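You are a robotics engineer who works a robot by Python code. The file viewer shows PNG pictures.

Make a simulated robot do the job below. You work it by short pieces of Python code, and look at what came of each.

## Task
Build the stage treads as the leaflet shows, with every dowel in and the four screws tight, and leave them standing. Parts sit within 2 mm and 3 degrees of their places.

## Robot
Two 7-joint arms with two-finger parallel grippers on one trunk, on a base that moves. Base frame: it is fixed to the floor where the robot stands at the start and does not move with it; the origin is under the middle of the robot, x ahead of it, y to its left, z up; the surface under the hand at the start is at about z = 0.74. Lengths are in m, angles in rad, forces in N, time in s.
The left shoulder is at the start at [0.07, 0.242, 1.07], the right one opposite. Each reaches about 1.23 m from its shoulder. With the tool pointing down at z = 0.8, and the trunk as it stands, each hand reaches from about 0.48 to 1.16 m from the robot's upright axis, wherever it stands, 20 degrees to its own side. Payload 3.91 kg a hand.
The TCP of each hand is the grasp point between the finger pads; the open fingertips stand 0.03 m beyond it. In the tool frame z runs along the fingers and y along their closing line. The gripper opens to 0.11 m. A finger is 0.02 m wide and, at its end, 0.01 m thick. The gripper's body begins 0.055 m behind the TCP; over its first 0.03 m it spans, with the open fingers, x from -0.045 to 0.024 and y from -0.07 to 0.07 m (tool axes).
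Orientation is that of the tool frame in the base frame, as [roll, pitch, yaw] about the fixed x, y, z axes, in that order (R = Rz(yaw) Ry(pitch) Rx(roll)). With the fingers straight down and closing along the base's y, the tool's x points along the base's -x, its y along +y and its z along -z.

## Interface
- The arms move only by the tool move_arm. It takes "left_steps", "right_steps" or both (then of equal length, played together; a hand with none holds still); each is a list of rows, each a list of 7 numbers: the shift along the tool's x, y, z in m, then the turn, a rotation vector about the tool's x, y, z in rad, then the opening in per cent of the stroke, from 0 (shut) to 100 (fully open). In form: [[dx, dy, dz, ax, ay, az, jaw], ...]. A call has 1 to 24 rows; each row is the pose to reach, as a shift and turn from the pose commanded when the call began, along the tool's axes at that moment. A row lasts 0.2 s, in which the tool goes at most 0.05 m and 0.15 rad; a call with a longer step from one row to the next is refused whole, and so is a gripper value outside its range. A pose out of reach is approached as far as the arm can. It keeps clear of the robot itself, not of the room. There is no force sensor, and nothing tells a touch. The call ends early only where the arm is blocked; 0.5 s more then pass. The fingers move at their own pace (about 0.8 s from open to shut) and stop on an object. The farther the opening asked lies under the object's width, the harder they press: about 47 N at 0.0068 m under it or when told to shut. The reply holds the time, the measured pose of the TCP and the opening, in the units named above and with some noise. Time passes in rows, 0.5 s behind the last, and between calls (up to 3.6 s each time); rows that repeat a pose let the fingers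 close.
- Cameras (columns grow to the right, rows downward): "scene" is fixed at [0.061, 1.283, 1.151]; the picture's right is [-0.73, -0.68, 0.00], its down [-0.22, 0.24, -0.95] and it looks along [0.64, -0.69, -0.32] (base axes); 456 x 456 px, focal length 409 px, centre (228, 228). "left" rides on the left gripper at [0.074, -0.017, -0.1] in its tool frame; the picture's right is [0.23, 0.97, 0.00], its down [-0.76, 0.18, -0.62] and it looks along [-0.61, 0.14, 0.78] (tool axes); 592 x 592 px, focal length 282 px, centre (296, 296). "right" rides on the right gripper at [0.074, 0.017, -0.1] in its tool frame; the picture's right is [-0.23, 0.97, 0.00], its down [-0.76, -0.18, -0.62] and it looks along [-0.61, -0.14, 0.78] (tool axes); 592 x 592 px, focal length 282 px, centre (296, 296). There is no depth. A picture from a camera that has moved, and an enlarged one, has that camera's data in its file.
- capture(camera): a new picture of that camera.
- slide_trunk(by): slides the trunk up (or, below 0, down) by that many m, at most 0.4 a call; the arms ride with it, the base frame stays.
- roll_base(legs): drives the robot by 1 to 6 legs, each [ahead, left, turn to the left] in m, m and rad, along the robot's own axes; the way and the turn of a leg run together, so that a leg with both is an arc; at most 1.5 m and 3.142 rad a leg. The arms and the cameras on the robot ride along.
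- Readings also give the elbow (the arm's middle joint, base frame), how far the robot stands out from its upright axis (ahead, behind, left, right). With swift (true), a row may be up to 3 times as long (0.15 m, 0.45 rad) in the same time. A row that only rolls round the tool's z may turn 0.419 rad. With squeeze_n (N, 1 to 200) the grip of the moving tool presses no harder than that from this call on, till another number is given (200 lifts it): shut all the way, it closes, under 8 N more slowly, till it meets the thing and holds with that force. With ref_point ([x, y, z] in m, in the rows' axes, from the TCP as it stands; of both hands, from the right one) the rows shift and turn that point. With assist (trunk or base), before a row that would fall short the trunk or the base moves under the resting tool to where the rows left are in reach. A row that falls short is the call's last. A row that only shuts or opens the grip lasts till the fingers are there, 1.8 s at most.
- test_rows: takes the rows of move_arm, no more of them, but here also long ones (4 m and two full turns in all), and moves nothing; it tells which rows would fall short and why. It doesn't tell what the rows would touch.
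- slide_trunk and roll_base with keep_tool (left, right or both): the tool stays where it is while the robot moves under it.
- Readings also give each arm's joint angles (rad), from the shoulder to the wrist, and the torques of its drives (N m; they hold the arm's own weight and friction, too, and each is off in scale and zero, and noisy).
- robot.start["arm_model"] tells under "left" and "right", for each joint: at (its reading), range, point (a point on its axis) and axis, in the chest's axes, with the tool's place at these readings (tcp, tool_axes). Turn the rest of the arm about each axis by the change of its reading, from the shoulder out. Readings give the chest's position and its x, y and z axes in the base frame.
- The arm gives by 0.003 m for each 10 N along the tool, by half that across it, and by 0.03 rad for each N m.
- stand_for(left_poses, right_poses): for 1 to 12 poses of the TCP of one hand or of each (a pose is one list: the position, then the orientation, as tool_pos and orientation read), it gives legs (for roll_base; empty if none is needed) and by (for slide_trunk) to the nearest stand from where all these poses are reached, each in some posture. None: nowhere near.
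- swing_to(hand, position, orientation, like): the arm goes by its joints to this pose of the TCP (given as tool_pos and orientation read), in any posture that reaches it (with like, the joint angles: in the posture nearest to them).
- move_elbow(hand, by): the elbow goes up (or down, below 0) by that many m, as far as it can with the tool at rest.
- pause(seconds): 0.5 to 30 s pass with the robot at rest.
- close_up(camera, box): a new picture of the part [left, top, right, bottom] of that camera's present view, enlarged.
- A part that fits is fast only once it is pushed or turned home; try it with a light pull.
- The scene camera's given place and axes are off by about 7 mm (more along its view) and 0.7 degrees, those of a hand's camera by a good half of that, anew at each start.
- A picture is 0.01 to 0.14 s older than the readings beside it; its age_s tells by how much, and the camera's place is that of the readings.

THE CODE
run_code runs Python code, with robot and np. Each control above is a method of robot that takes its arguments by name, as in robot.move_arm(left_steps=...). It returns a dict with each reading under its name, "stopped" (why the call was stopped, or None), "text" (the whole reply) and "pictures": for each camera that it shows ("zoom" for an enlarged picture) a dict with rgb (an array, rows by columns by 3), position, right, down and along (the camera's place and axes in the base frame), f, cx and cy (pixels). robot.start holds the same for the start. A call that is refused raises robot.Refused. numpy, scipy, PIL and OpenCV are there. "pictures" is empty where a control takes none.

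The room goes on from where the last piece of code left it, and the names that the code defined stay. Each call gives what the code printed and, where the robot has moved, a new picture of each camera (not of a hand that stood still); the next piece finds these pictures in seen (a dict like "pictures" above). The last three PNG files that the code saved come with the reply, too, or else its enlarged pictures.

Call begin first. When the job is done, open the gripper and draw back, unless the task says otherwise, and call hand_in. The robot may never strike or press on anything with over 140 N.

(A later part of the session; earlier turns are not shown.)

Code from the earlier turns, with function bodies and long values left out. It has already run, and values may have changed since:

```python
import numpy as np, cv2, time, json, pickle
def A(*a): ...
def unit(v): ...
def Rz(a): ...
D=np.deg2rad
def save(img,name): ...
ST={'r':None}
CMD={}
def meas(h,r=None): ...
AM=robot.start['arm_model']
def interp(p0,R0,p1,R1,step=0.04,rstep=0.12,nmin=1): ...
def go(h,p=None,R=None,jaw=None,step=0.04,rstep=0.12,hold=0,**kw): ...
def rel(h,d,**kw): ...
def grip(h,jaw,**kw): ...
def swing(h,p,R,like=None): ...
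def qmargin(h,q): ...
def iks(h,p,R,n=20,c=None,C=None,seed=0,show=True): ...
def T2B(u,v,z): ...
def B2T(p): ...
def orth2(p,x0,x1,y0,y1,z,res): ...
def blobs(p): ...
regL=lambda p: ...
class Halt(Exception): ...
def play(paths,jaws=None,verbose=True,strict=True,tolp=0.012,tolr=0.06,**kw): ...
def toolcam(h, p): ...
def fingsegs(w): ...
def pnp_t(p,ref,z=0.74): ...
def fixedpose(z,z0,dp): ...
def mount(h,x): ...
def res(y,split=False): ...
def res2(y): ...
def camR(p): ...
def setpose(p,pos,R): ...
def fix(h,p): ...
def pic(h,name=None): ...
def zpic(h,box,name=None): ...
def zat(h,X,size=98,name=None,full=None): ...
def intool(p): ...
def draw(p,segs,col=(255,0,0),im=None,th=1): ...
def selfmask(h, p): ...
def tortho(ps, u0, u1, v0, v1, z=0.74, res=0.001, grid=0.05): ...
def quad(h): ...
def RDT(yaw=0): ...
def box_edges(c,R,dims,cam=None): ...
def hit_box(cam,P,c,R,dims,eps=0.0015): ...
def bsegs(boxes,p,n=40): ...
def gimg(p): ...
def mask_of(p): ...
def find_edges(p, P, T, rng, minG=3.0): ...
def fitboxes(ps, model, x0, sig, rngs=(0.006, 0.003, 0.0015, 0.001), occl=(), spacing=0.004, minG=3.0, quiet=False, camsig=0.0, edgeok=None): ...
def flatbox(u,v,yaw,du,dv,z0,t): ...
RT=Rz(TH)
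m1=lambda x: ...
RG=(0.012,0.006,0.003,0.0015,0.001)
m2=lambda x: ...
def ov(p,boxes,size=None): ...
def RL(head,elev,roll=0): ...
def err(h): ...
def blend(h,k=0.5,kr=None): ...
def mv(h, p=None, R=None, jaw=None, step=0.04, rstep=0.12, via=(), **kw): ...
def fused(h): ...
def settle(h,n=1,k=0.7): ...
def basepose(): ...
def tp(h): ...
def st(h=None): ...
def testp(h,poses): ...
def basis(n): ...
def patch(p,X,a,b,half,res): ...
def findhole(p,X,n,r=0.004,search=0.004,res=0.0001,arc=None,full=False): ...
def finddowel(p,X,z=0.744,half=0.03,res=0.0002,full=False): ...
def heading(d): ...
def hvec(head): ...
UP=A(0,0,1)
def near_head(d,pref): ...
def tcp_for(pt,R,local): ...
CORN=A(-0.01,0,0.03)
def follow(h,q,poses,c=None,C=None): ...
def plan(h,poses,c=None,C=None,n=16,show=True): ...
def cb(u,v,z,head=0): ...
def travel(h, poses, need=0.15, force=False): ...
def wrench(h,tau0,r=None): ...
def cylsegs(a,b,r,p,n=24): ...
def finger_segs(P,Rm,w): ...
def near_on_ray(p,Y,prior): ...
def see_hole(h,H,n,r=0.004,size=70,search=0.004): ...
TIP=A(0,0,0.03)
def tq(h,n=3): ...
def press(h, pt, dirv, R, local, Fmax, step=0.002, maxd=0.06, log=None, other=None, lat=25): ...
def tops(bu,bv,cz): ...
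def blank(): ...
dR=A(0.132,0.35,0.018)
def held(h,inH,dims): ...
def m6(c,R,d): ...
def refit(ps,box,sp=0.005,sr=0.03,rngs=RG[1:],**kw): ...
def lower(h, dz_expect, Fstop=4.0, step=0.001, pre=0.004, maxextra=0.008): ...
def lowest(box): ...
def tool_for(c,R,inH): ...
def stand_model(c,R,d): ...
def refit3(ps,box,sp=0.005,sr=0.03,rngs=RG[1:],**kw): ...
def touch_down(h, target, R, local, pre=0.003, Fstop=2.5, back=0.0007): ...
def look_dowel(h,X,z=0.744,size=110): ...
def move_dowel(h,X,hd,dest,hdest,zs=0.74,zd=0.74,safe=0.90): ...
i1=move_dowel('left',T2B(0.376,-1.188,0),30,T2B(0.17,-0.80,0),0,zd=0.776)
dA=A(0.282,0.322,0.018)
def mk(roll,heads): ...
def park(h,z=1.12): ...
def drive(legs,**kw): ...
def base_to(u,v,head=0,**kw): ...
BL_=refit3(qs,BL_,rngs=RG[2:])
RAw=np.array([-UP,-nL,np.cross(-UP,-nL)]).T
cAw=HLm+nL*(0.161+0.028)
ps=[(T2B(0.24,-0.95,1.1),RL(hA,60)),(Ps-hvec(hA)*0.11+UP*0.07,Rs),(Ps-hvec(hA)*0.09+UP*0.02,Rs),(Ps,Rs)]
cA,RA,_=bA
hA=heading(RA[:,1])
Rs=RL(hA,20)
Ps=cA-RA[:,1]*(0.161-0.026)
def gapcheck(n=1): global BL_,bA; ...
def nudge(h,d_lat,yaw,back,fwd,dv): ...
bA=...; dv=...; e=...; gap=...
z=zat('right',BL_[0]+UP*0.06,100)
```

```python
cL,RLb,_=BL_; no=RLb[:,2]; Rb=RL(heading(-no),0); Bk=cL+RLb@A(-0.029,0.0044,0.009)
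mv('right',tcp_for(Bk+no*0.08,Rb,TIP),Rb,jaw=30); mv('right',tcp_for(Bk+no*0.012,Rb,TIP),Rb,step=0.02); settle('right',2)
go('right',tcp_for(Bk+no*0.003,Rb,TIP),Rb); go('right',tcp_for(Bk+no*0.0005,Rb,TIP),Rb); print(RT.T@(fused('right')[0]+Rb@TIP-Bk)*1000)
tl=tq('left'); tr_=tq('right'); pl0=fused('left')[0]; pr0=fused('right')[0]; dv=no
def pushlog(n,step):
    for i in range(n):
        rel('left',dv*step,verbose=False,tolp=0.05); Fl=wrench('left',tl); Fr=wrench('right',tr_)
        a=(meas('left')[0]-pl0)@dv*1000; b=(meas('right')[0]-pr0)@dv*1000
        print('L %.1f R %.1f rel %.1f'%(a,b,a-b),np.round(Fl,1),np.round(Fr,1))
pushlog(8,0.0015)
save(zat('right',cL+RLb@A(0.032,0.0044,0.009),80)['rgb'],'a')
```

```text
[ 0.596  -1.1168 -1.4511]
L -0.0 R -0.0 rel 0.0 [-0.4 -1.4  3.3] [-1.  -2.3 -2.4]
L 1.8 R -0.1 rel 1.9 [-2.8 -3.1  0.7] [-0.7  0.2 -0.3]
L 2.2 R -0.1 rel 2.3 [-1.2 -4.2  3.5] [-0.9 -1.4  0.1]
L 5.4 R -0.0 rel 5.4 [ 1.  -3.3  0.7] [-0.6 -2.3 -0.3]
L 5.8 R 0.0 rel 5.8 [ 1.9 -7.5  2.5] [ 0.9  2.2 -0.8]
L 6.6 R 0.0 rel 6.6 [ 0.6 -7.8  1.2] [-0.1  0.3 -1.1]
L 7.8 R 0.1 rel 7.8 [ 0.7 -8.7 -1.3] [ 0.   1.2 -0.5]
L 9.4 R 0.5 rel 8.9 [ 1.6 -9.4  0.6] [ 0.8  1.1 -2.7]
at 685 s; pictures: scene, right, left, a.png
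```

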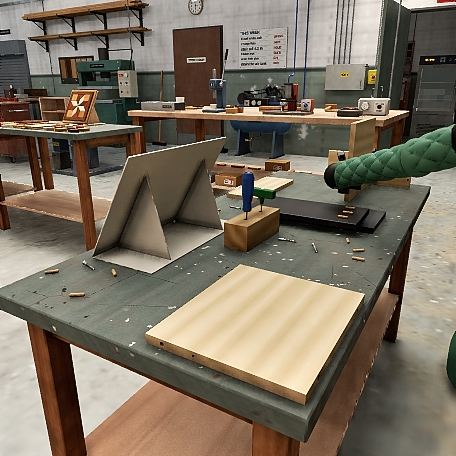

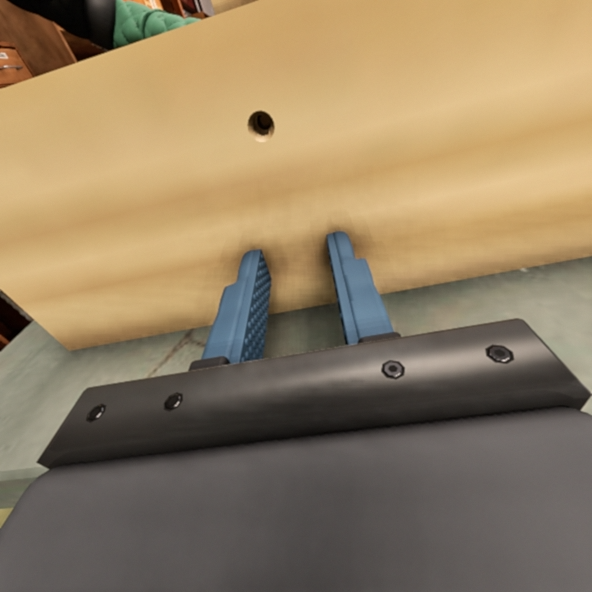

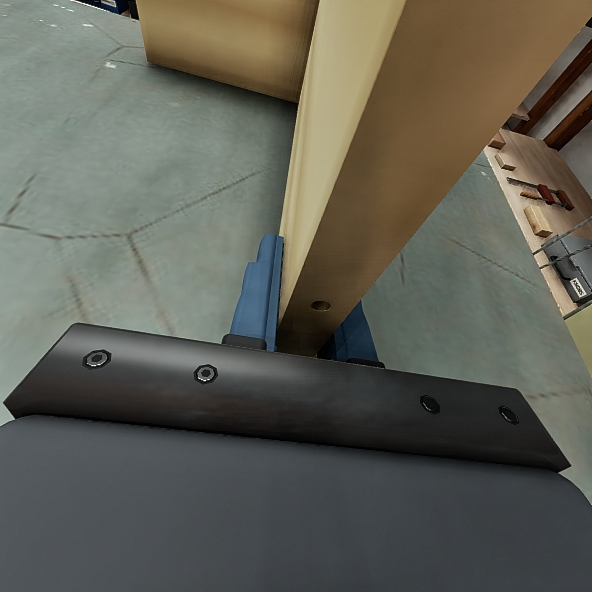

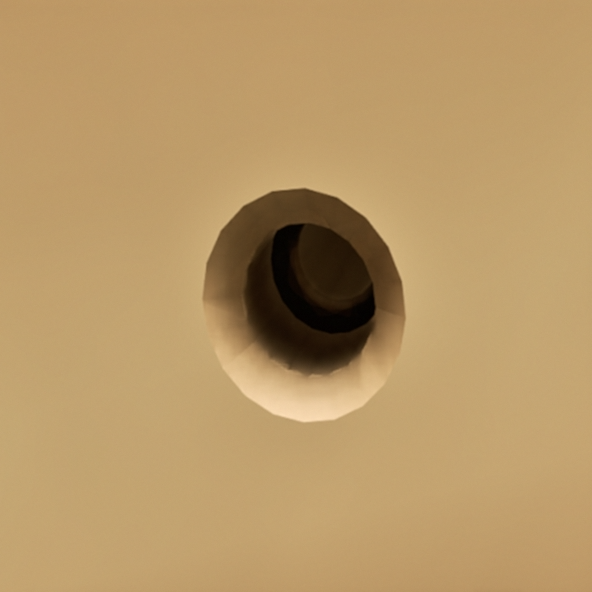

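```python
def push_until(Fmax,step=0.002,nmax=25):
    for i in range(nmax):
        rel('left',dv*step,verbose=False,tolp=0.05); Fl=wrench('left',tl); Fr=wrench('right',tr_)
        a=(meas('left')[0]-pl0)@dv*1000; b=(meas('right')[0]-pr0)@dv*1000
        print('L %.1f R %.1f rel %.1f'%(a,b,a-b),np.round(Fl,1),np.round(Fr,1))
        if Fl@(RT.T@dv)>Fmax: break
push_until(48)
save(zat('right',cL+RLb@A(0.032,0.0044,0.009)+dv*0.01,80)['rgb'],'a')
```

```text
L 10.9 R 1.0 rel 9.9 [ 1.1 -9.6  1.9] [1.1 2.6 0.4]
L 11.4 R 1.2 rel 10.2 [-3.8 -9.5  4.8] [-0.9  1.3 -0.2]
L 13.2 R 2.6 rel 10.6 [  0.1 -13.8   2.3] [-0.5  5.1 -1. ]
L 14.9 R 2.9 rel 12.0 [  0.3 -15.2   3.4] [-1.4  9.1 -0.8]
L 15.2 R 3.6 rel 11.7 [ -2.1 -15.2   5.8] [0.3 8.7 0.4]
L 17.3 R 4.7 rel 12.5 [ -0.8 -17.5   3. ] [ 0.9 10.8 -1.1]
L 19.2 R 5.2 rel 14.0 [ -1.2 -18.1   5.2] [-0.9  9.9 -0. ]
L 20.3 R 7.0 rel 13.2 [ -0.8 -21.5   4.9] [-0.3 12.9  0.3]
L 21.0 R 7.1 rel 13.9 [ -1.3 -25.1   5.2] [-0.5 15.9 -1.2]
L 22.6 R 7.7 rel 14.9 [  0.1 -28.9   3.4] [-0.2 17.8  0.9]
L 23.2 R 8.3 rel 14.9 [ -0.7 -29.6   4.7] [-0.5 18.9 -1.8]
L 25.3 R 9.3 rel 16.0 [  0.3 -31.6   4.3] [ 0.6 23.4 -0.4]
L 25.8 R 11.3 rel 14.5 [ -0.2 -35.6   3.8] [-0.7 22.9 -1. ]
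L 26.3 R 11.8 rel 14.5 [  0.6 -36.    4.2] [ 0.8 26.1  0.3]
L 27.4 R 12.7 rel 14.7 [  0.4 -41.4   3.3] [ 0.8 28.6 -2.8]
L 28.7 R 13.8 rel 14.9 [ -0.8 -41.6   3.7] [-0.6 31.2 -2.2]
L 30.1 R 15.0 rel 15.1 [  0.8 -44.2   3.4] [ 0.6 32.1 -1.4]
L 32.4 R 15.8 rel 16.6 [ -1.4 -45.3   2.9] [-0.5 35.7 -2.4]
L 30.8 R 15.8 rel 15.0 [  2.4 -49.7   2.7] [-0.8 37.3 -1.4]
at 695 s; pictures: scene, right, left, a.png
```

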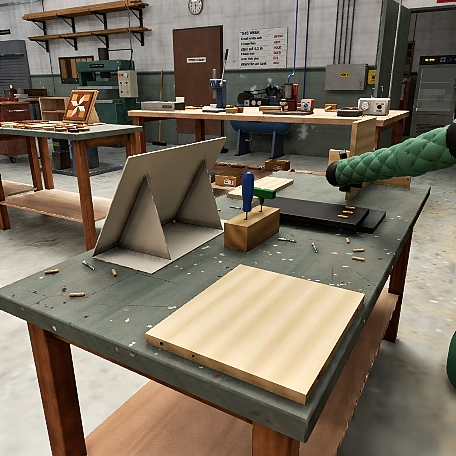

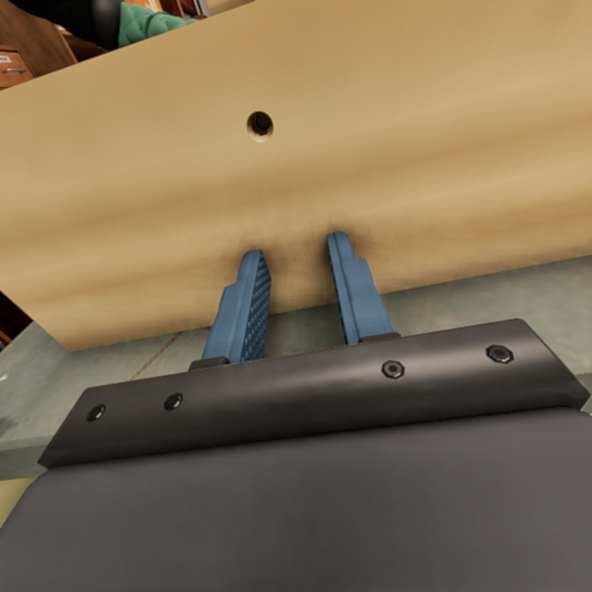

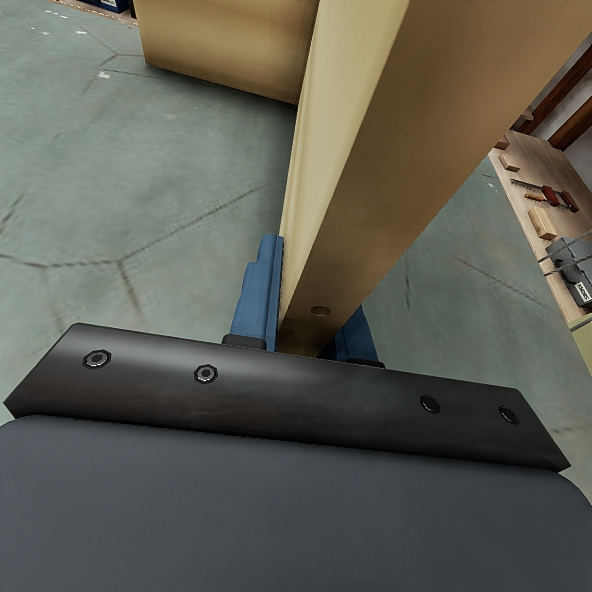

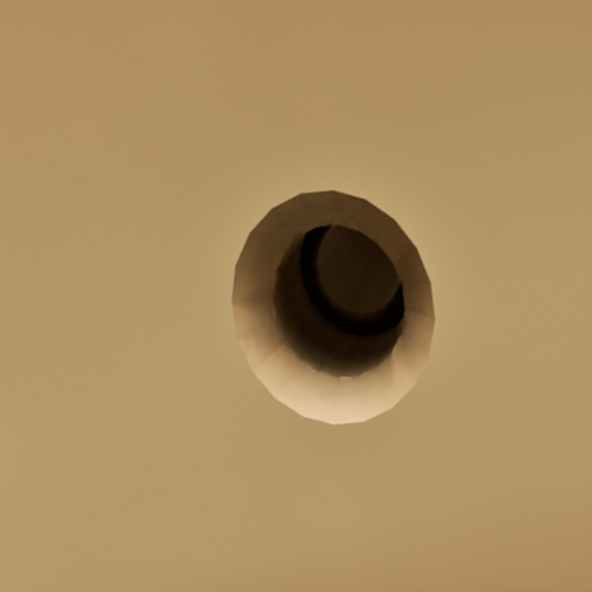

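```python
def relax(h,t0,n=3):
    # move the command toward the measured pose so that the arm no longer presses
    for i in range(n):
        P,Rm=meas(h); p,R=CMD[h]; go(h,p+0.8*(P-p),R,step=0.006,verbose=False,tolp=0.05)
    return wrench(h,t0)
rel('left',-dv*0.026,step=0.005,verbose=False,tolp=0.05); print(wrench('left',tl),wrench('right',tr_))
rel('right',dv*0.06,step=0.02); print(relax('left',tl,2))
mv('right',T2B(0.2,-1.58,0.90),RL(90,15))
sh=(meas('left')[0]-pl0)@dv; print(sh)
bA=(bA[0]+dv*sh,bA[1],dA); BL_=(BL_[0]+dv*(sh-0.013),BL_[1],dR); e=gapcheck()
mv('right',T2B(0.13,-1.42,0.97),RL(30,50))
z=zat('right',BL_[0]+UP*0.066-dv*0.009,70); save(z['rgb'],'a')
```

```text
[-0.6395 -9.2451  6.5417] [-1.7264 11.079   0.4882]
[ 2.051  -2.1804  2.6201]
0.023711253682574044
fit n 545 med mm 0.056 sd [0.5  0.62 0.76 0.49 0.63 0.42]
  tip-hole [  0.07 -10.83   0.  ] angle -0.03
at 703 s; pictures: scene, right, left, a.png
```

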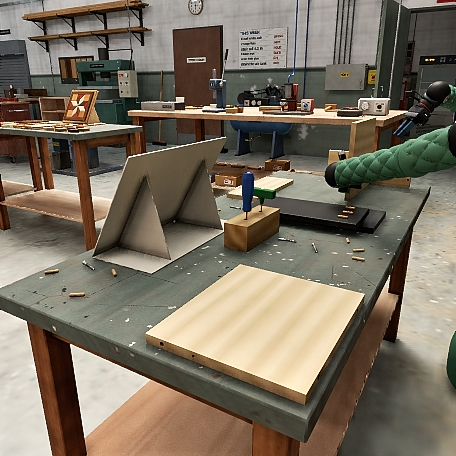

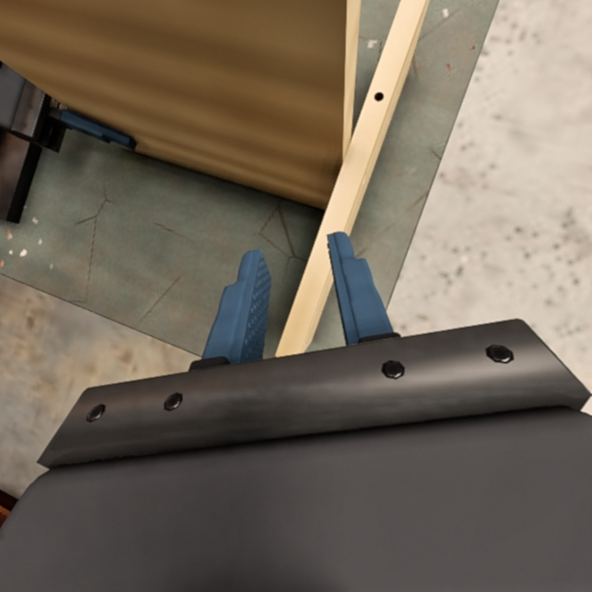

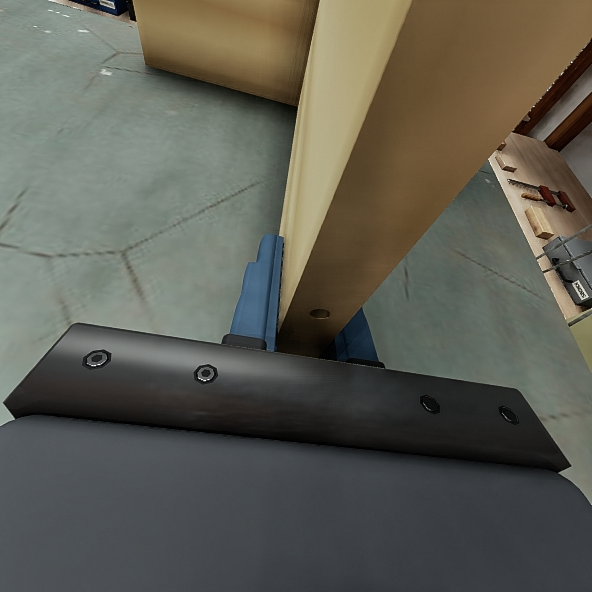

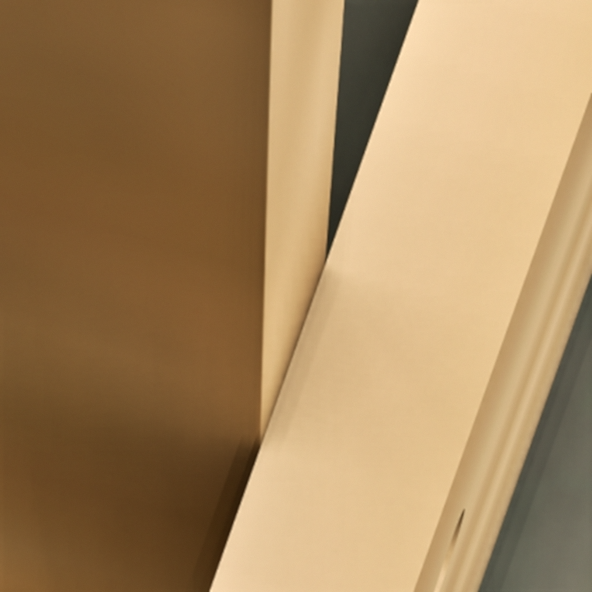

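```python
grip('left',45,hold=2); rel('left',-dv*0.09+UP*0.02,step=0.02); mv('left',T2B(0.2,-0.95,1.0),RL(-90,45))
mv('right',T2B(0.1,-1.55,1.12),RL(45,60))
def both(x0=None):
    pass
mv('left',park('left'),RL(-45,65)); st()
lib10=r'''
def findscrew(p,X,hd,z=0.7443,half=0.045,res=0.0002):
    X=np.array([X[0],X[1],z]); a,b=-RT[:,1],RT[:,0]
    im=patch(p,X,a,b,half,res); f=cv2.GaussianBlur(np.log(im.astype(np.float32).mean(2)+15),(0,0),1.0)
    g=np.hypot(cv2.Sobel(f,cv2.CV_32F,1,0),cv2.Sobel(f,cv2.CV_32F,0,1))/8
    m=(g>0.045).astype(np.uint8); m=cv2.morphologyEx(m,cv2.MORPH_CLOSE,cv2.getStructuringElement(cv2.MORPH_ELLIPSE,(17,17))); m=cv2.morphologyEx(m,cv2.MORPH_OPEN,cv2.getStructuringElement(cv2.MORPH_ELLIPSE,(9,9)))
    n,lab,stt,ce=cv2.connectedComponentsWithStats(m); c=(m.shape[0]-1)/2
    cand=[i for i in range(1,n) if 200<stt[i,4]*res*res*1e6<650]
    if not cand: save(np.hstack([im,np.dstack([m*255]*3)]),'noscrew'); raise Halt('no screw')
    i=min(cand,key=lambda i:np.hypot(*(ce[i]-c))); yy,xx=np.nonzero(lab==i); Q=np.c_[xx,yy].astype(float); m0=Q.mean(0)
    w,V=np.linalg.eigh(np.cov((Q-m0).T)); d=V[:,1]
    if (a*d[0]-b*d[1])@hvec(hd)<0: d=-d
    t=(Q-m0)@d; mid=m0+d*(t.max()+t.min())/2
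    Y=X+a*(mid[0]-c)*res-b*(mid[1]-c)*res; dv=a*d[0]-b*d[1]
    cv2.drawContours(im,cv2.findContours((lab==i).astype(np.uint8),0,1)[0],-1,(255,0,0),1); cv2.circle(im,tuple((mid+d*0.025/res).astype(int)),4,(0,255,0),-1)
    cv2.putText(im,'%.1f'%(np.ptp(t)*res*1000),(5,15),0,0.5,(255,255,0),1)
    return Y,dv,cv2.resize(im,(300,300),interpolation=cv2.INTER_AREA)
def look_screw(h,X,hd,z=0.7443,size=130):
    return findscrew(zat(h,X,size),X,hd,z)
'''
open('/workdir/lib10.py','w').write(lib10); exec(lib10); blank()
```

```text
STOPPED: None
Traceback (most recent call last):
  File "code75", line 5, in <module>
    mv('left',park('left'),RL(-45,65)); st()
    ~~^^^^^^^^^^^^^^^^^^^^^^^^^^^^^^^^
Halt: None
at 719 s; pictures: scene, right, left
```

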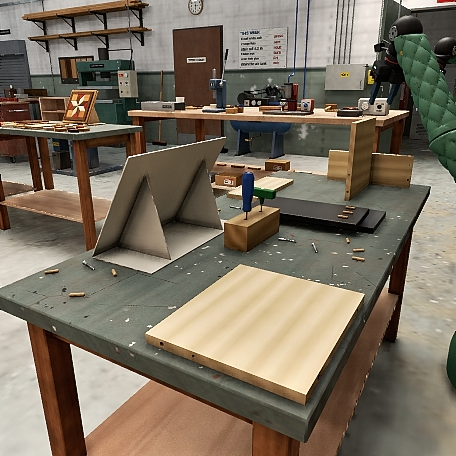

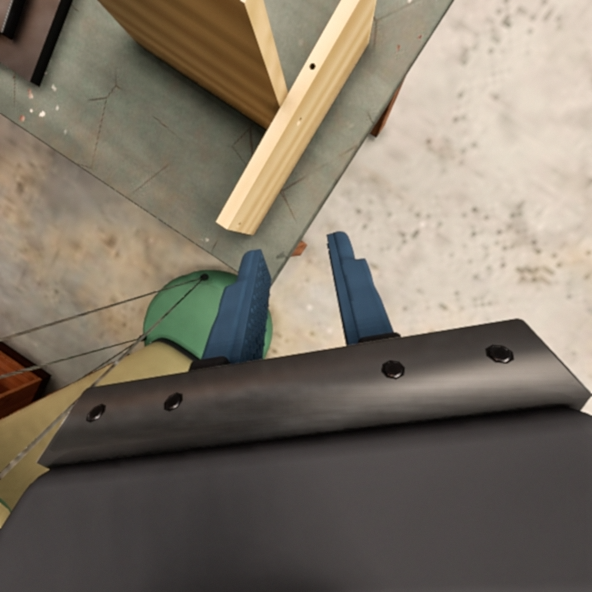

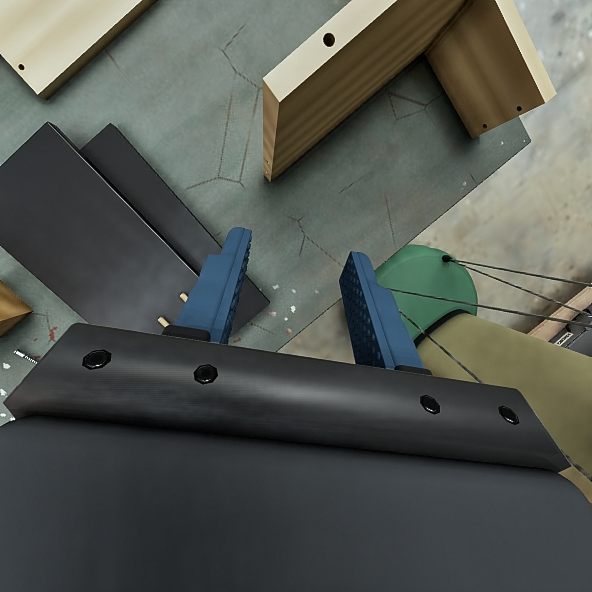

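```python
print([l for l in ST['r']['text'].split('\n') if 'short' in l]); st()
base_to(-0.48,-0.62)
p,R=T2B(0.1,-0.3,1.12),RL(-45,65); o=iks('left',p,R,n=12); q=[x[1] for x in o if x[1][5]>0 and x[1][4]<0 and x[1][0]>0.5][0]; swing('left',p,R,like=q); mv('left',p,R); st()
blank()
```

```text
['left hand out of reach, approached as far as the arm can: row 8 (row 8: joint 6, 7 at its end (1 is at the shoulder); short by 0.013 m and 0.122 rad)']
left T [ 0.1448 -1.0089  1.1181] z [ 0.29 -0.37 -0.88] x [ 0.56 -0.68  0.47] w 0.05 q [ 0.35  0.61  0.04  2.34  1.16 -2.    3.02] elb [-0.19 -0.76  0.9 ]
right T [ 0.0998 -1.5526  1.1221] z [ 0.35  0.36 -0.86] x [0.61 0.61 0.5 ] w 0.033 q [ 1.1   1.25 -1.1   2.47 -1.84  1.21  0.4 ] elb [-0.21 -2.06  1.23]
t 719.2 base [-0.45 -1.31 -0.93] chest z 1.3033
base [-0.474 -0.615 -1.561]
  m 0.14 [ 0.81  1.38 -0.79  2.37 -1.71  1.25  0.18] elb [-0.03  1.    1.24]
  m 0.09 [-0.46  1.97  0.26  2.37  1.57 -0.73 -2.92] elb [-0.01  0.97  1.49]
  m 0.05 [ 0.92  1.4  -0.91  2.37  1.44 -1.22 -2.96] elb [-0.03  1.    1.25]
  m 0.03 [ 2.4  -0.37  2.51  2.37  1.65  1.02 -2.49] elb [0.34 0.35 1.66]
left T [ 0.101  -0.2998  1.1203] z [ 0.3  -0.3  -0.91] x [ 0.64 -0.64  0.43] w 0.05 q [ 0.82  1.38 -0.78  2.39 -1.72  1.26  0.2 ] elb [-0.27  0.15  1.23]
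right T [ 0.0717 -0.8629  1.122 ] z [ 0.36  0.35 -0.86] x [0.62 0.61 0.5 ] w 0.033 q [ 1.11  1.25 -1.1   2.47 -1.84  1.21  0.4 ] elb [-0.23 -1.37  1.23]
t 729.8 base [-0.474 -0.615 -1.561] chest z 1.3024
at 730 s; pictures: scene, right, left
```

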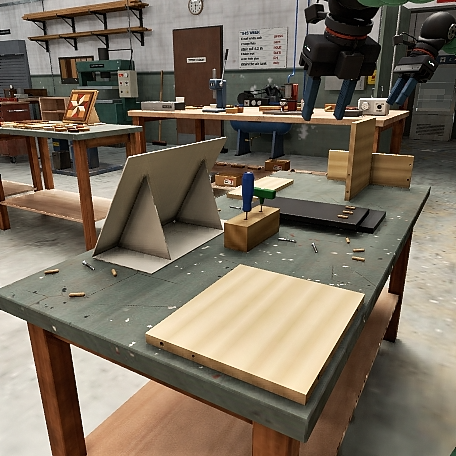

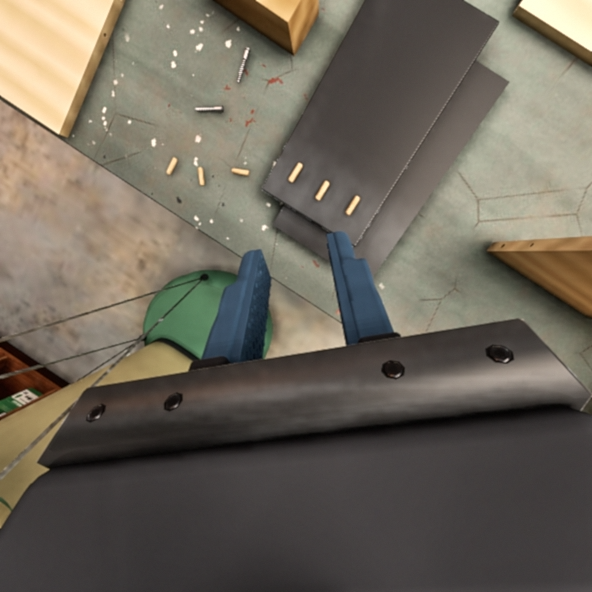

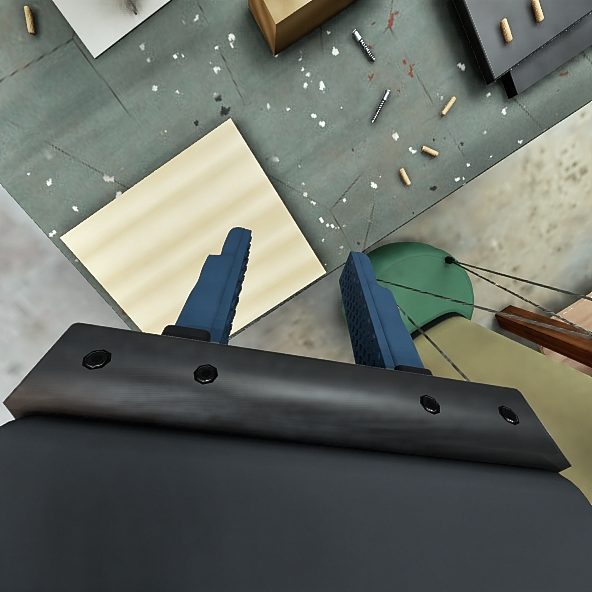

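```python
def move_screw(h,X,hd,flip,dest,hdest,elev=90,along=-0.008,safe=0.90,zd=0.74):
    # hd: heading head->tip; tool heading = hd+flip; grip `along` from the middle
    X=A(X[0],X[1],0.7443); R=RL(hd+flip,elev); lift=0.01*abs(np.cos(D(elev))); R2=RL(hdest+flip,elev); Rm=RL((hd+hdest)/2+flip,elev)
    ps=[(tcp_for(A(X[0],X[1],safe),R,TIP),R),(tcp_for(X,R,TIP),R),(tcp_for(A(dest[0],dest[1],safe),R,TIP),R),(tcp_for(A(dest[0],dest[1],safe),Rm,TIP),Rm),(tcp_for(A(dest[0],dest[1],safe),R2,TIP),R2)]
    t=testp(h,ps)
    if 'every row' not in t: raise Halt(t)
    mv(h,*ps[0]); mv(h,tcp_for(X+UP*0.06-hvec(hd+flip)*0.012,R,TIP),R,jaw=26)
    Y,dv,im=look_screw(h,X,hd); hd=hd+((heading(dv)-hd+180)%360-180); R=RL(hd+flip,elev); G=A(Y[0],Y[1],0.74+lift)+hvec(hd)*along
    mv(h,tcp_for(G+UP*0.016,R,TIP),R); settle(h); dz=touch_down(h,G,R,TIP)
    grip(h,0,squeeze_n=12,hold=3); w=ST['r'][h+'_gripper_width']; print('  screw at',np.round(B2T(Y),4),round(hd,1),'touch',round(dz*1000,1),'w',w)
    if w<0.004: raise Halt('missed')
    mv(h,tcp_for(A(G[0],G[1],0.80),R,TIP)); G=A(dest[0],dest[1],zd+lift)+hvec(hdest)*along
    mv(h,tcp_for(A(G[0],G[1],0.83),R,TIP),R); mv(h,tcp_for(A(G[0],G[1],0.83),Rm,TIP),Rm); mv(h,tcp_for(A(G[0],G[1],0.83),R2,TIP),R2); mv(h,tcp_for(G+UP*0.014,R2,TIP),R2); settle(h); dz=touch_down(h,G,R2,TIP)
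    grip(h,12,hold=3,squeeze_n=200); grip(h,26,hold=1); rel(h,UP*0.06-hvec(hdest+flip)*0.012,step=0.015)
    Y,dv,im2=look_screw(h,A(dest[0],dest[1],zd+0.0043),hdest,z=zd+0.0043); print('  laid at',np.round(B2T(Y),4),round(heading(dv),1),'touch',round(dz*1000,1)); rel(h,UP*0.08)
    return np.hstack([im,im2])
i1=move_screw('left',T2B(0.183,-0.562,0),120,-180,T2B(0.085,-0.475,0),15,along=-0.006)
save(i1,'a')
```

```text
Traceback (most recent call last):
  File "code77", line 17, in <module>
    i1=move_screw('left',T2B(0.183,-0.562,0),120,-180,T2B(0.085,-0.475,0),15,along=-0.006)
  File "code77", line 8, in move_screw
    Y,dv,im=look_screw(h,X,hd); hd=hd+((heading(dv)-hd+180)%360-180); R=RL(hd+flip,elev); G=A(Y[0],Y[1],0.74+lift)+hvec(hd)*along
            ^^^^^^^^^^
NameError: name 'look_screw' is not defined
at 734 s; pictures: scene, left
```

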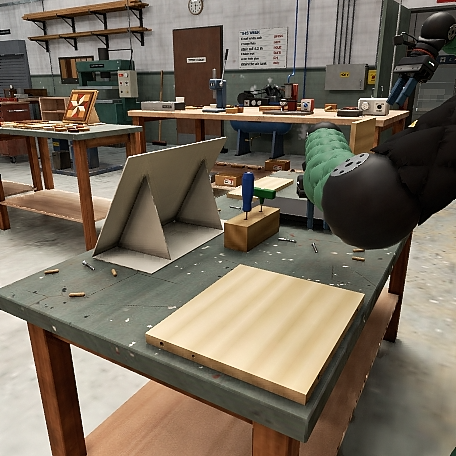

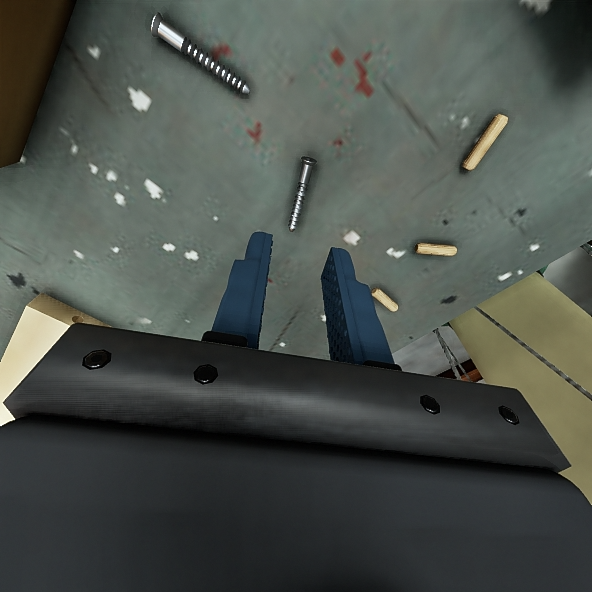

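```python
lib10=r'''
def findscrew(p,X,hd,z=0.7443,half=0.045,res=0.0002):
    X=np.array([X[0],X[1],z]); a,b=-RT[:,1],RT[:,0]
    im=patch(p,X,a,b,half,res); f=cv2.GaussianBlur(np.log(im.astype(np.float32).mean(2)+15),(0,0),1.0)
    g=np.hypot(cv2.Sobel(f,cv2.CV_32F,1,0),cv2.Sobel(f,cv2.CV_32F,0,1))/8
    m=(g>0.045).astype(np.uint8); m=cv2.morphologyEx(m,cv2.MORPH_CLOSE,cv2.getStructuringElement(cv2.MORPH_ELLIPSE,(17,17))); m=cv2.morphologyEx(m,cv2.MORPH_OPEN,cv2.getStructuringElement(cv2.MORPH_ELLIPSE,(9,9)))
    n,lab,stt,ce=cv2.connectedComponentsWithStats(m); c=(m.shape[0]-1)/2
    cand=[i for i in range(1,n) if 200<stt[i,4]*res*res*1e6<650]
    if not cand: save(np.hstack([im,np.dstack([m*255]*3)]),'noscrew'); raise Halt('no screw')
    i=min(cand,key=lambda i:np.hypot(*(ce[i]-c))); yy,xx=np.nonzero(lab==i); Q=np.c_[xx,yy].astype(float); m0=Q.mean(0)
    w,V=np.linalg.eigh(np.cov((Q-m0).T)); d=V[:,1]
    if (a*d[0]-b*d[1])@hvec(hd)<0: d=-d
    t=(Q-m0)@d; mid=m0+d*(t.max()+t.min())/2
    Y=X+a*(mid[0]-c)*res-b*(mid[1]-c)*res; dv=a*d[0]-b*d[1]
    cv2.drawContours(im,cv2.findContours((lab==i).astype(np.uint8),0,1)[0],-1,(255,0,0),1); cv2.circle(im,tuple(int(x) for x in mid+d*0.025/res),4,(0,255,0),-1)
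    cv2.putText(im,'%.1f'%(np.ptp(t)*res*1000),(5,15),0,0.5,(255,255,0),1)
    return Y,dv,cv2.resize(im,(300,300),interpolation=cv2.INTER_AREA)
def look_screw(h,X,hd,z=0.7443,size=130):
    return findscrew(zat(h,X,size),X,hd,z)
'''
open('/workdir/lib10.py','w').write(lib10); exec(lib10)
Y,d_,im=look_screw('left',T2B(0.183,-0.562,0.7443),120); print(B2T(Y),heading(d_)); save(im,'b')
i1=move_screw('left',T2B(0.183,-0.562,0),120,-180,T2B(0.085,-0.475,0),15,along=-0.006)
save(i1,'a')
```

```text
[ 0.1854 -0.56    0.7443] 119.72177166843157
  screw at [ 0.1854 -0.5603  0.7443] 119.6 touch 0.1 w 0.006
off left [0.0027 0.0029 0.0014] [-0.005   0.0042  0.0016]
  laid at [ 0.0874 -0.4727  0.7443] 13.7 touch 0.3
off left [0.0049 0.0015 0.0022] [-0.0068  0.0033  0.0016]
at 762 s; pictures: scene, left, b.png, a.png
```

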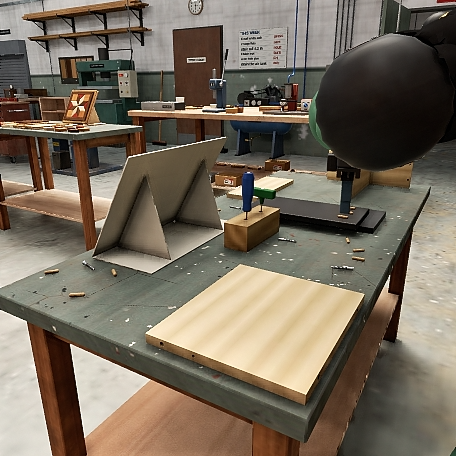

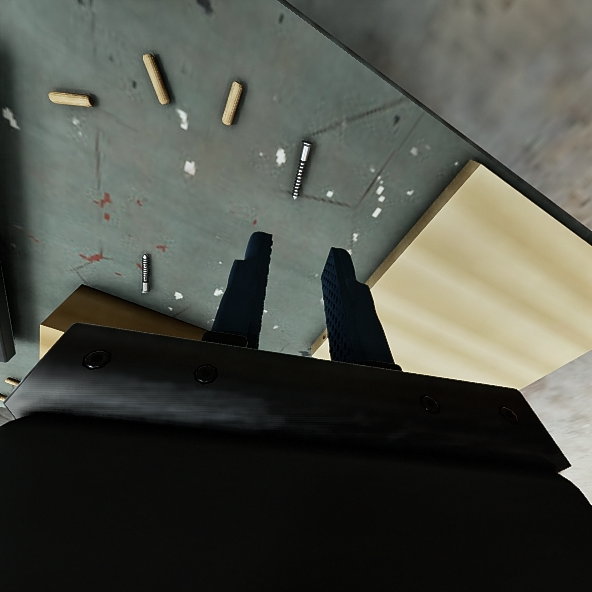

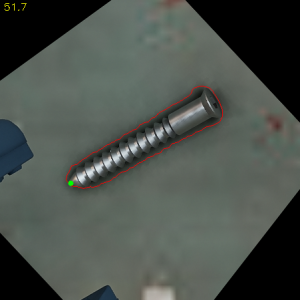

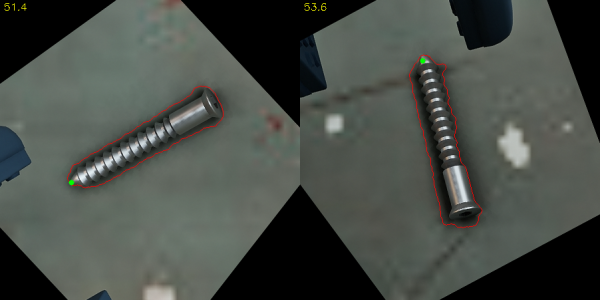

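```python
mv('left',T2B(0.2,-0.56,0.93),RL(-171,108))
i1=move_screw('left',T2B(0.268,-0.58,0),-171,0,T2B(0.085,-0.42,0),15,elev=108,along=0.002,safe=0.88)
save(i1,'a'); st('left')
```

```text
Traceback (most recent call last):
  File "code79", line 2, in <module>
    i1=move_screw('left',T2B(0.268,-0.58,0),-171,0,T2B(0.085,-0.42,0),15,elev=108,along=0.002,safe=0.88)
  File "code77", line 6, in move_screw
    if 'every row' not in t: raise Halt(t)
                             ^^^^^^^^^^^^^
Halt: left hand would fall short: row 5 (row 5: joint 3, 7 at its end (1 is at the shoulder); short by 0.007 m and 1.553 rad; another posture of the arm reaches the last pose; with assist the robot looks for a place from which the rows are in reach)
at 764 s; pictures: scene, left
```

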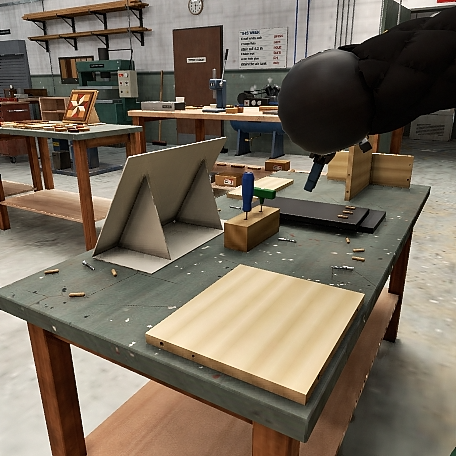

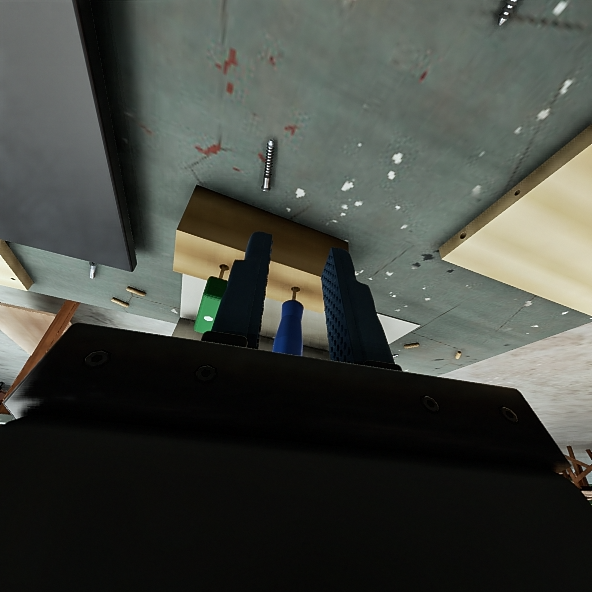

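```python
st('left'); q=np.array(ST['r']['left_joint angles'])
for hs in([-130,-90,-45,0,15],[-200,-250,-300,-345]):
    m,qs,low=follow('left',q,[(T2B(0.085,-0.42,0.86),RL(x,108)) for x in hs]); print(m,np.round(qs,2))
blank()
```

```text
left T [ 0.2018 -0.5595  0.9308] z [ 0.31  0.05 -0.95] x [-0.94 -0.15 -0.31] w 0.0291 q [ 1.16  0.67 -1.49  2.07 -2.26  1.56 -1.57] elb [ 0.02 -0.08  1.13]
t 764.2 base [-0.474 -0.615 -1.561] chest z 1.3039
0.2780392965873748 [[ 1.16  0.9  -1.72  2.24 -2.3   1.58 -0.82]
 [ 1.25  0.85 -1.78  2.16 -2.06  1.63 -0.15]
 [ 1.29  0.85 -1.79  2.08 -1.8   1.56  0.52]
 [ 1.22  0.92 -1.7   2.05 -1.66  1.43  1.16]
 [ 1.18  0.95 -1.65  2.06 -1.65  1.38  1.38]]
-1 [[ 1.1   1.05 -1.67  2.28 -2.37  1.19 -2.08]
 [ 1.62  0.98 -2.25  2.22 -2.03  0.74 -2.97]]
at 764 s; pictures: none, as the robot has not moved
```

```python
def okpath(h,ps,need=0.05):
    q=np.array(ST['r'][h+'_joint angles']); rg=np.array(AM[h]['range']); m,qs,low=follow(h,np.clip(q,rg[:,0]+.04,rg[:,1]-.04),ps)
    return len(qs)==len(ps) and min(qmargin(h,x).min() for x in qs)>need
def move_screw(h,X,hd,flip,dest,hdest,elev=90,along=-0.008,safe=0.90,zd=0.74,carry=0.83):
    X=A(X[0],X[1],0.7443); R=RL(hd+flip,elev); lift=0.01*abs(np.cos(D(elev))); R2=RL(hdest+flip,elev); Rm=RL((hd+hdest)/2+flip,elev)
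    ps=[(tcp_for(A(X[0],X[1],safe),R,TIP),R),(tcp_for(X,R,TIP),R),(tcp_for(A(dest[0],dest[1],carry),R,TIP),R),(tcp_for(A(dest[0],dest[1],carry),Rm,TIP),Rm),(tcp_for(A(dest[0],dest[1],carry),R2,TIP),R2)]
    if not okpath(h,ps): raise Halt('path')
    mv(h,*ps[0]); mv(h,tcp_for(X+UP*0.06-hvec(hd+flip)*0.012*(elev<=90),R,TIP),R,jaw=26)
    Y,dv,im=look_screw(h,X,hd); hd=hd+((heading(dv)-hd+180)%360-180); R=RL(hd+flip,elev); G=A(Y[0],Y[1],0.74+lift)+hvec(hd)*along
    mv(h,tcp_for(G+UP*0.016,R,TIP),R); settle(h); dz=touch_down(h,G,R,TIP)
    grip(h,0,squeeze_n=12,hold=3); w=ST['r'][h+'_gripper_width']; print('  screw at',np.round(B2T(Y),4),round(hd,1),'touch',round(dz*1000,1),'w',w)
    if w<0.004: raise Halt('missed')
    mv(h,tcp_for(A(G[0],G[1],carry),R,TIP)); G=A(dest[0],dest[1],zd+lift)+hvec(hdest)*along
    for Rk in(R,Rm,R2): mv(h,tcp_for(A(G[0],G[1],carry),Rk,TIP),Rk)
    mv(h,tcp_for(G+UP*0.014,R2,TIP),R2); settle(h); dz=touch_down(h,G,R2,TIP)
    grip(h,12,hold=3,squeeze_n=200); grip(h,26,hold=1); mv(h,CMD[h][0]+UP*0.06-hvec(hdest+flip)*0.012,step=0.015)
    Y,dv,im2=look_screw(h,A(dest[0],dest[1],zd+0.0043),hdest,z=zd+0.0043); print('  laid at',np.round(B2T(Y),4),round(heading(dv),1),'touch',round(dz*1000,1)); mv(h,CMD[h][0]+UP*0.08)
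    return np.hstack([im,im2])
i1=move_screw('left',T2B(0.268,-0.58,0),-171,0,T2B(0.085,-0.42,0),15,elev=108,along=0.002,safe=0.86)
save(i1,'a'); st('left')
```

```text
screw at [ 0.27   -0.5775  0.7443] -169.4 touch -0.2 w 0.0056
  laid at [ 0.0847 -0.4183  0.7443] 16.2 touch 1.0
left T [ 0.0843 -0.4196  0.914 ] z [-0.29 -0.07 -0.95] x [ 0.92  0.25 -0.3 ] w 0.0284 q [ 0.9   0.94 -1.21  2.13 -1.7   1.66  1.42] elb [-0.11  0.03  1.1 ]
t 798.2 base [-0.474 -0.615 -1.561] chest z 1.3029
at 798 s; pictures: scene, left, a.png
```

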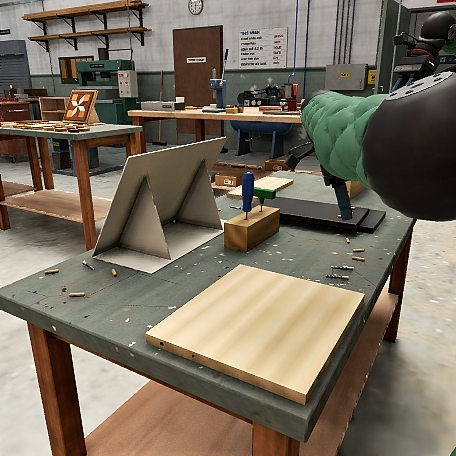

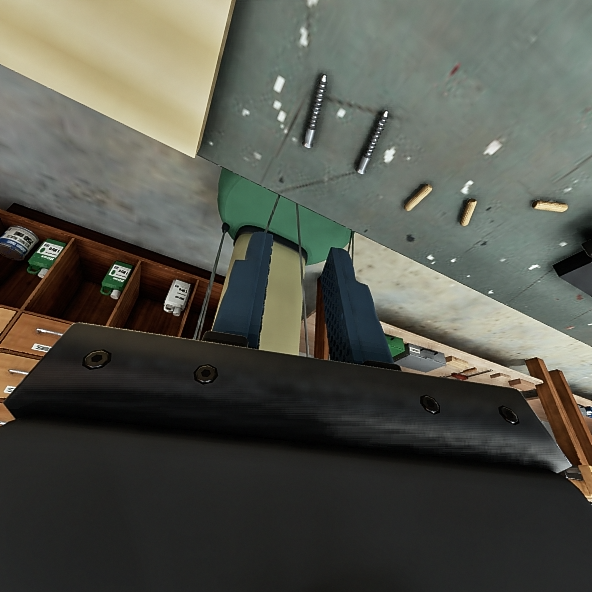

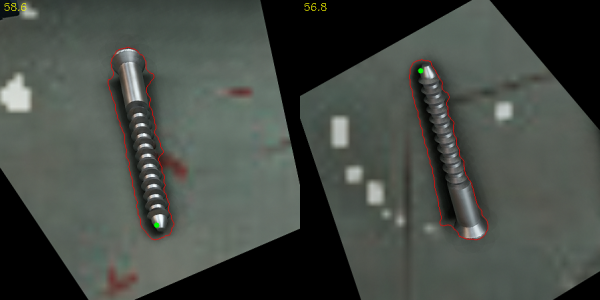

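```python
mv('left',CMD['left'][0]+UP*0.12,RL(-20,80)); mv('left',T2B(0.12,-0.1,1.12),RL(-45,65))
def lean_pick(h,X,hd,kind,zs=0.74,elev=35,safe=1.05,pre=None):
    r=0.004 if kind=='dowel' else 0.0043; X=A(X[0],X[1],zs+r); R=RL(hd,elev); back=0.0075 if kind=='dowel' else 0.009
    ps=[(pre if pre is not None else A(X[0],X[1],safe)-hvec(hd)*0.03,R),(tcp_for(X+UP*0.06-hvec(hd)*0.03,R,CORN),R),(tcp_for(X,R,CORN),R)]
    travel(h,ps,need=0.1); mv(h,*ps[1],jaw=22)
    look=(lambda X: look_dowel(h,X,zs+r)) if kind=='dowel' else (lambda X: look_screw(h,X,hd,zs+r,size=150))
    mv(h,tcp_for(X+UP*0.035-hvec(hd)*0.045,R,CORN),R)
    Y,dv,im=look(X); hd=near_head(dv,hd); R=RL(hd,elev); G=A(Y[0],Y[1],zs)-hvec(hd)*back
    mv(h,tcp_for(G+UP*0.014,R,CORN),R); settle(h); go(h,tcp_for(G+UP*0.006,R,CORN),R); settle(h,k=0.6); dz=touch_down(h,G,R,CORN,pre=0.002)
    P,Rm=fused(h); ax=(Y-(P+Rm@CORN))@hvec(hd)
    grip(h,0,squeeze_n=12,hold=3); w=grip(h,0,squeeze_n=200,hold=1); print('  %s at'%kind,np.round(B2T(Y),4),round(hd,1),'touch',round(dz*1000,1),'w',w,'ax',round(ax*1000,1))
    if w<0.004: raise Halt('missed')
    rel(h,UP*0.05,step=0.012,verbose=False)
    fw=A(np.sin(D(elev)),0,np.cos(D(elev))); up=A(np.cos(D(elev)),0,-np.sin(D(elev)))
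    if kind=='dowel': d=fw; tip=CORN+up*0.0043+fw*(ax+0.015)
    else: d=unit(fw-up*0.035); tip=CORN+up*(0.0044-0.035*0.025+0.0003)+fw*(ax+0.025)
    return dict(h=h,kind=kind,tip=tip,d=d,im=im,L=0.03 if kind=='dowel' else 0.05)
def inhand_pic(o,size=90):
    h=o['h']; f=pic(h); P,Rm=f['tool']; return intool(zat(h,P+Rm@(o['tip']-o['d']*o['L']*0.4),size,full=f))
def inhand_draw(o,z):
    t,d=o['tip'],o['d']
    if o['kind']=='dowel': s=cylsegs(t-d*0.0285,t-d*0.0015,0.004,z)+cylsegs(t-d*1e-5,t,0.0026,z)
    else: s=cylsegs(t-d*0.047,t-d*0.004,0.0035,z)+cylsegs(t-d*1e-5,t,0.0012,z)+cylsegs(t-d*0.05,t-d*0.0499,0.005,z)
    return draw(z,s)
S=lean_pick('right',T2B(0.0874,-0.4727,0),14,'screw'); st('right')
z=inhand_pic(S,110); save(np.hstack([cv2.resize(S['im'],(592,592)),inhand_draw(S,z)]),'a')
```

```text
swung, margin 0.21 every row is in reach
  screw at [ 0.0866 -0.4738  0.7443] 16.8 touch -0.7 w 0.0052 ax 8.7
right T [ 0.0622 -0.4825  0.8134] z [ 0.78  0.23 -0.57] x [0.55 0.17 0.82] w 0.0052 q [ 0.9   0.35 -1.78  2.08 -0.16 -1.48 -1.58] elb [-0.01 -1.02  0.97]
t 823.0 base [-0.474 -0.615 -1.561] chest z 1.3046
at 823 s; pictures: scene, right, left, a.png
```

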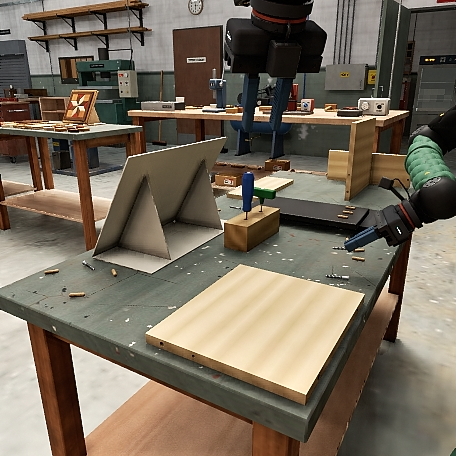

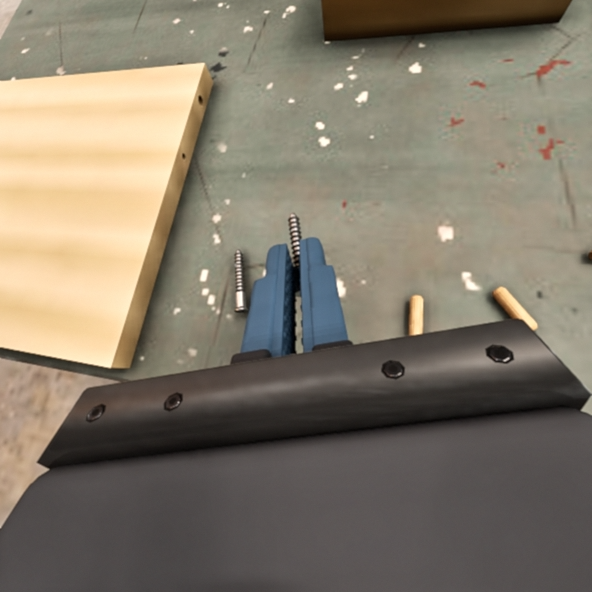

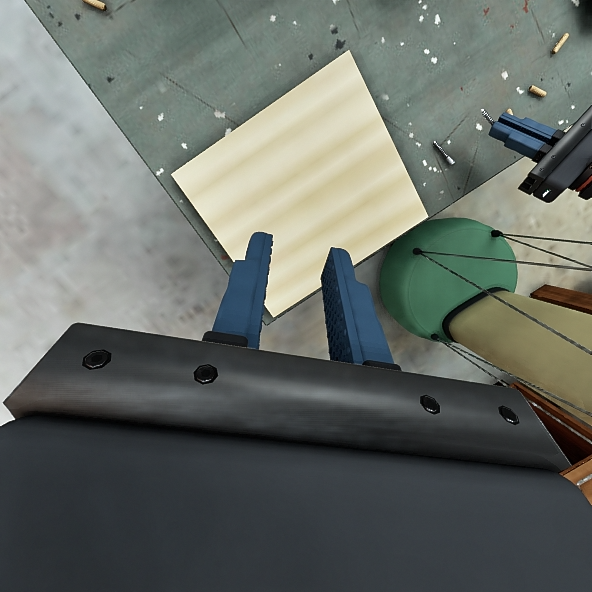

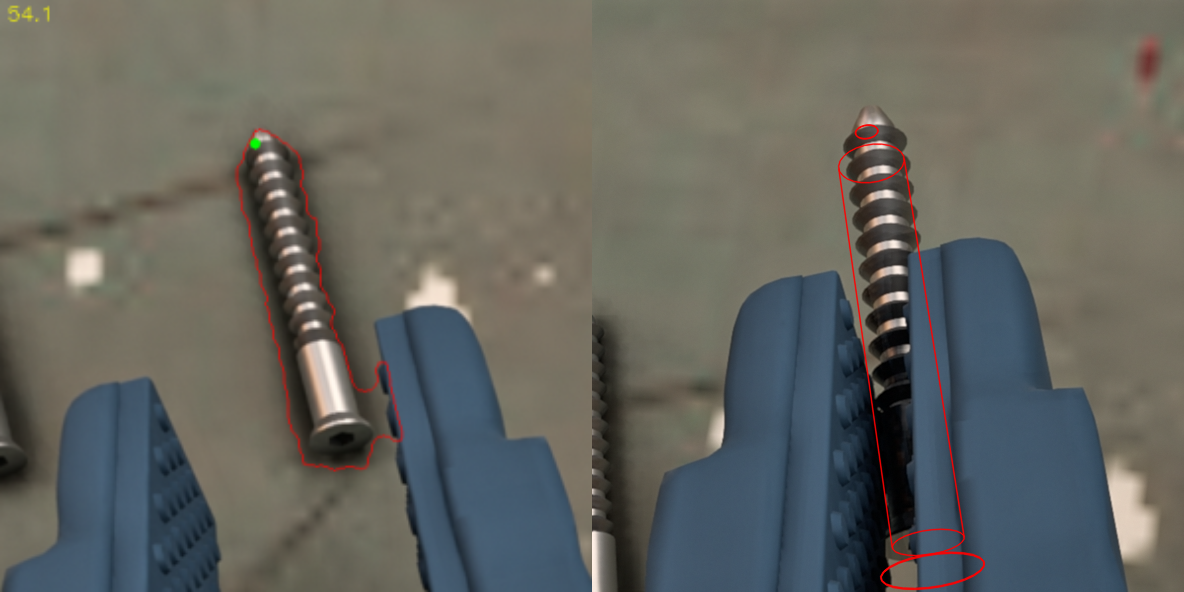

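```python
S['tip']=S['tip']+S['d']*0.0025+A(0,0.0004,0)
def side_view(o,size=110,dist=0.12):
    h=o['h']; g='left' if h=='right' else 'right'; s=1 if g=='left' else -1
    P,Rm=meas(h); X=P+Rm@(o['tip']-o['d']*0.012); hd=heading(Rm@o['d'])
    R=RL(hd-s*90,5); p=X+hvec(hd+s*90)*dist-UP*0.045
    mv(g,p+hvec(hd+s*90)*0.06+UP*0.06,RL(hd-s*90,25)); mv(g,p,R)
    P,Rm=fused(h); z=zat(g,X,size); zt=setpose(z,Rm.T@(z['position']-P),Rm.T@camR(z))
    return zt
mv('right',T2B(0.1,-0.5,1.0))
zt=side_view(S); im=inhand_draw(S,zt); im=draw(zt,fingsegs(0.0052),(0,255,0),im); save(im,'a'); st()
```

```text
left T [ 0.1045 -0.3726  0.934 ] z [ 0.29 -0.95 -0.09] x [ 0.03 -0.08  1.  ] w 0.0284 q [ 0.48  1.28 -1.1   2.08 -0.01  0.49 -2.2 ] elb [-0.29  0.13  1.15]
right T [ 0.0987 -0.4991  1.    ] z [ 0.79  0.23 -0.57] x [0.55 0.17 0.82] w 0.0052 q [ 1.08  0.37 -1.59  2.27  0.12 -1.63 -1.7 ] elb [ 0.04 -1.04  1.06]
t 828.5 base [-0.474 -0.615 -1.561] chest z 1.306
at 828 s; pictures: scene, right, left, a.png
```

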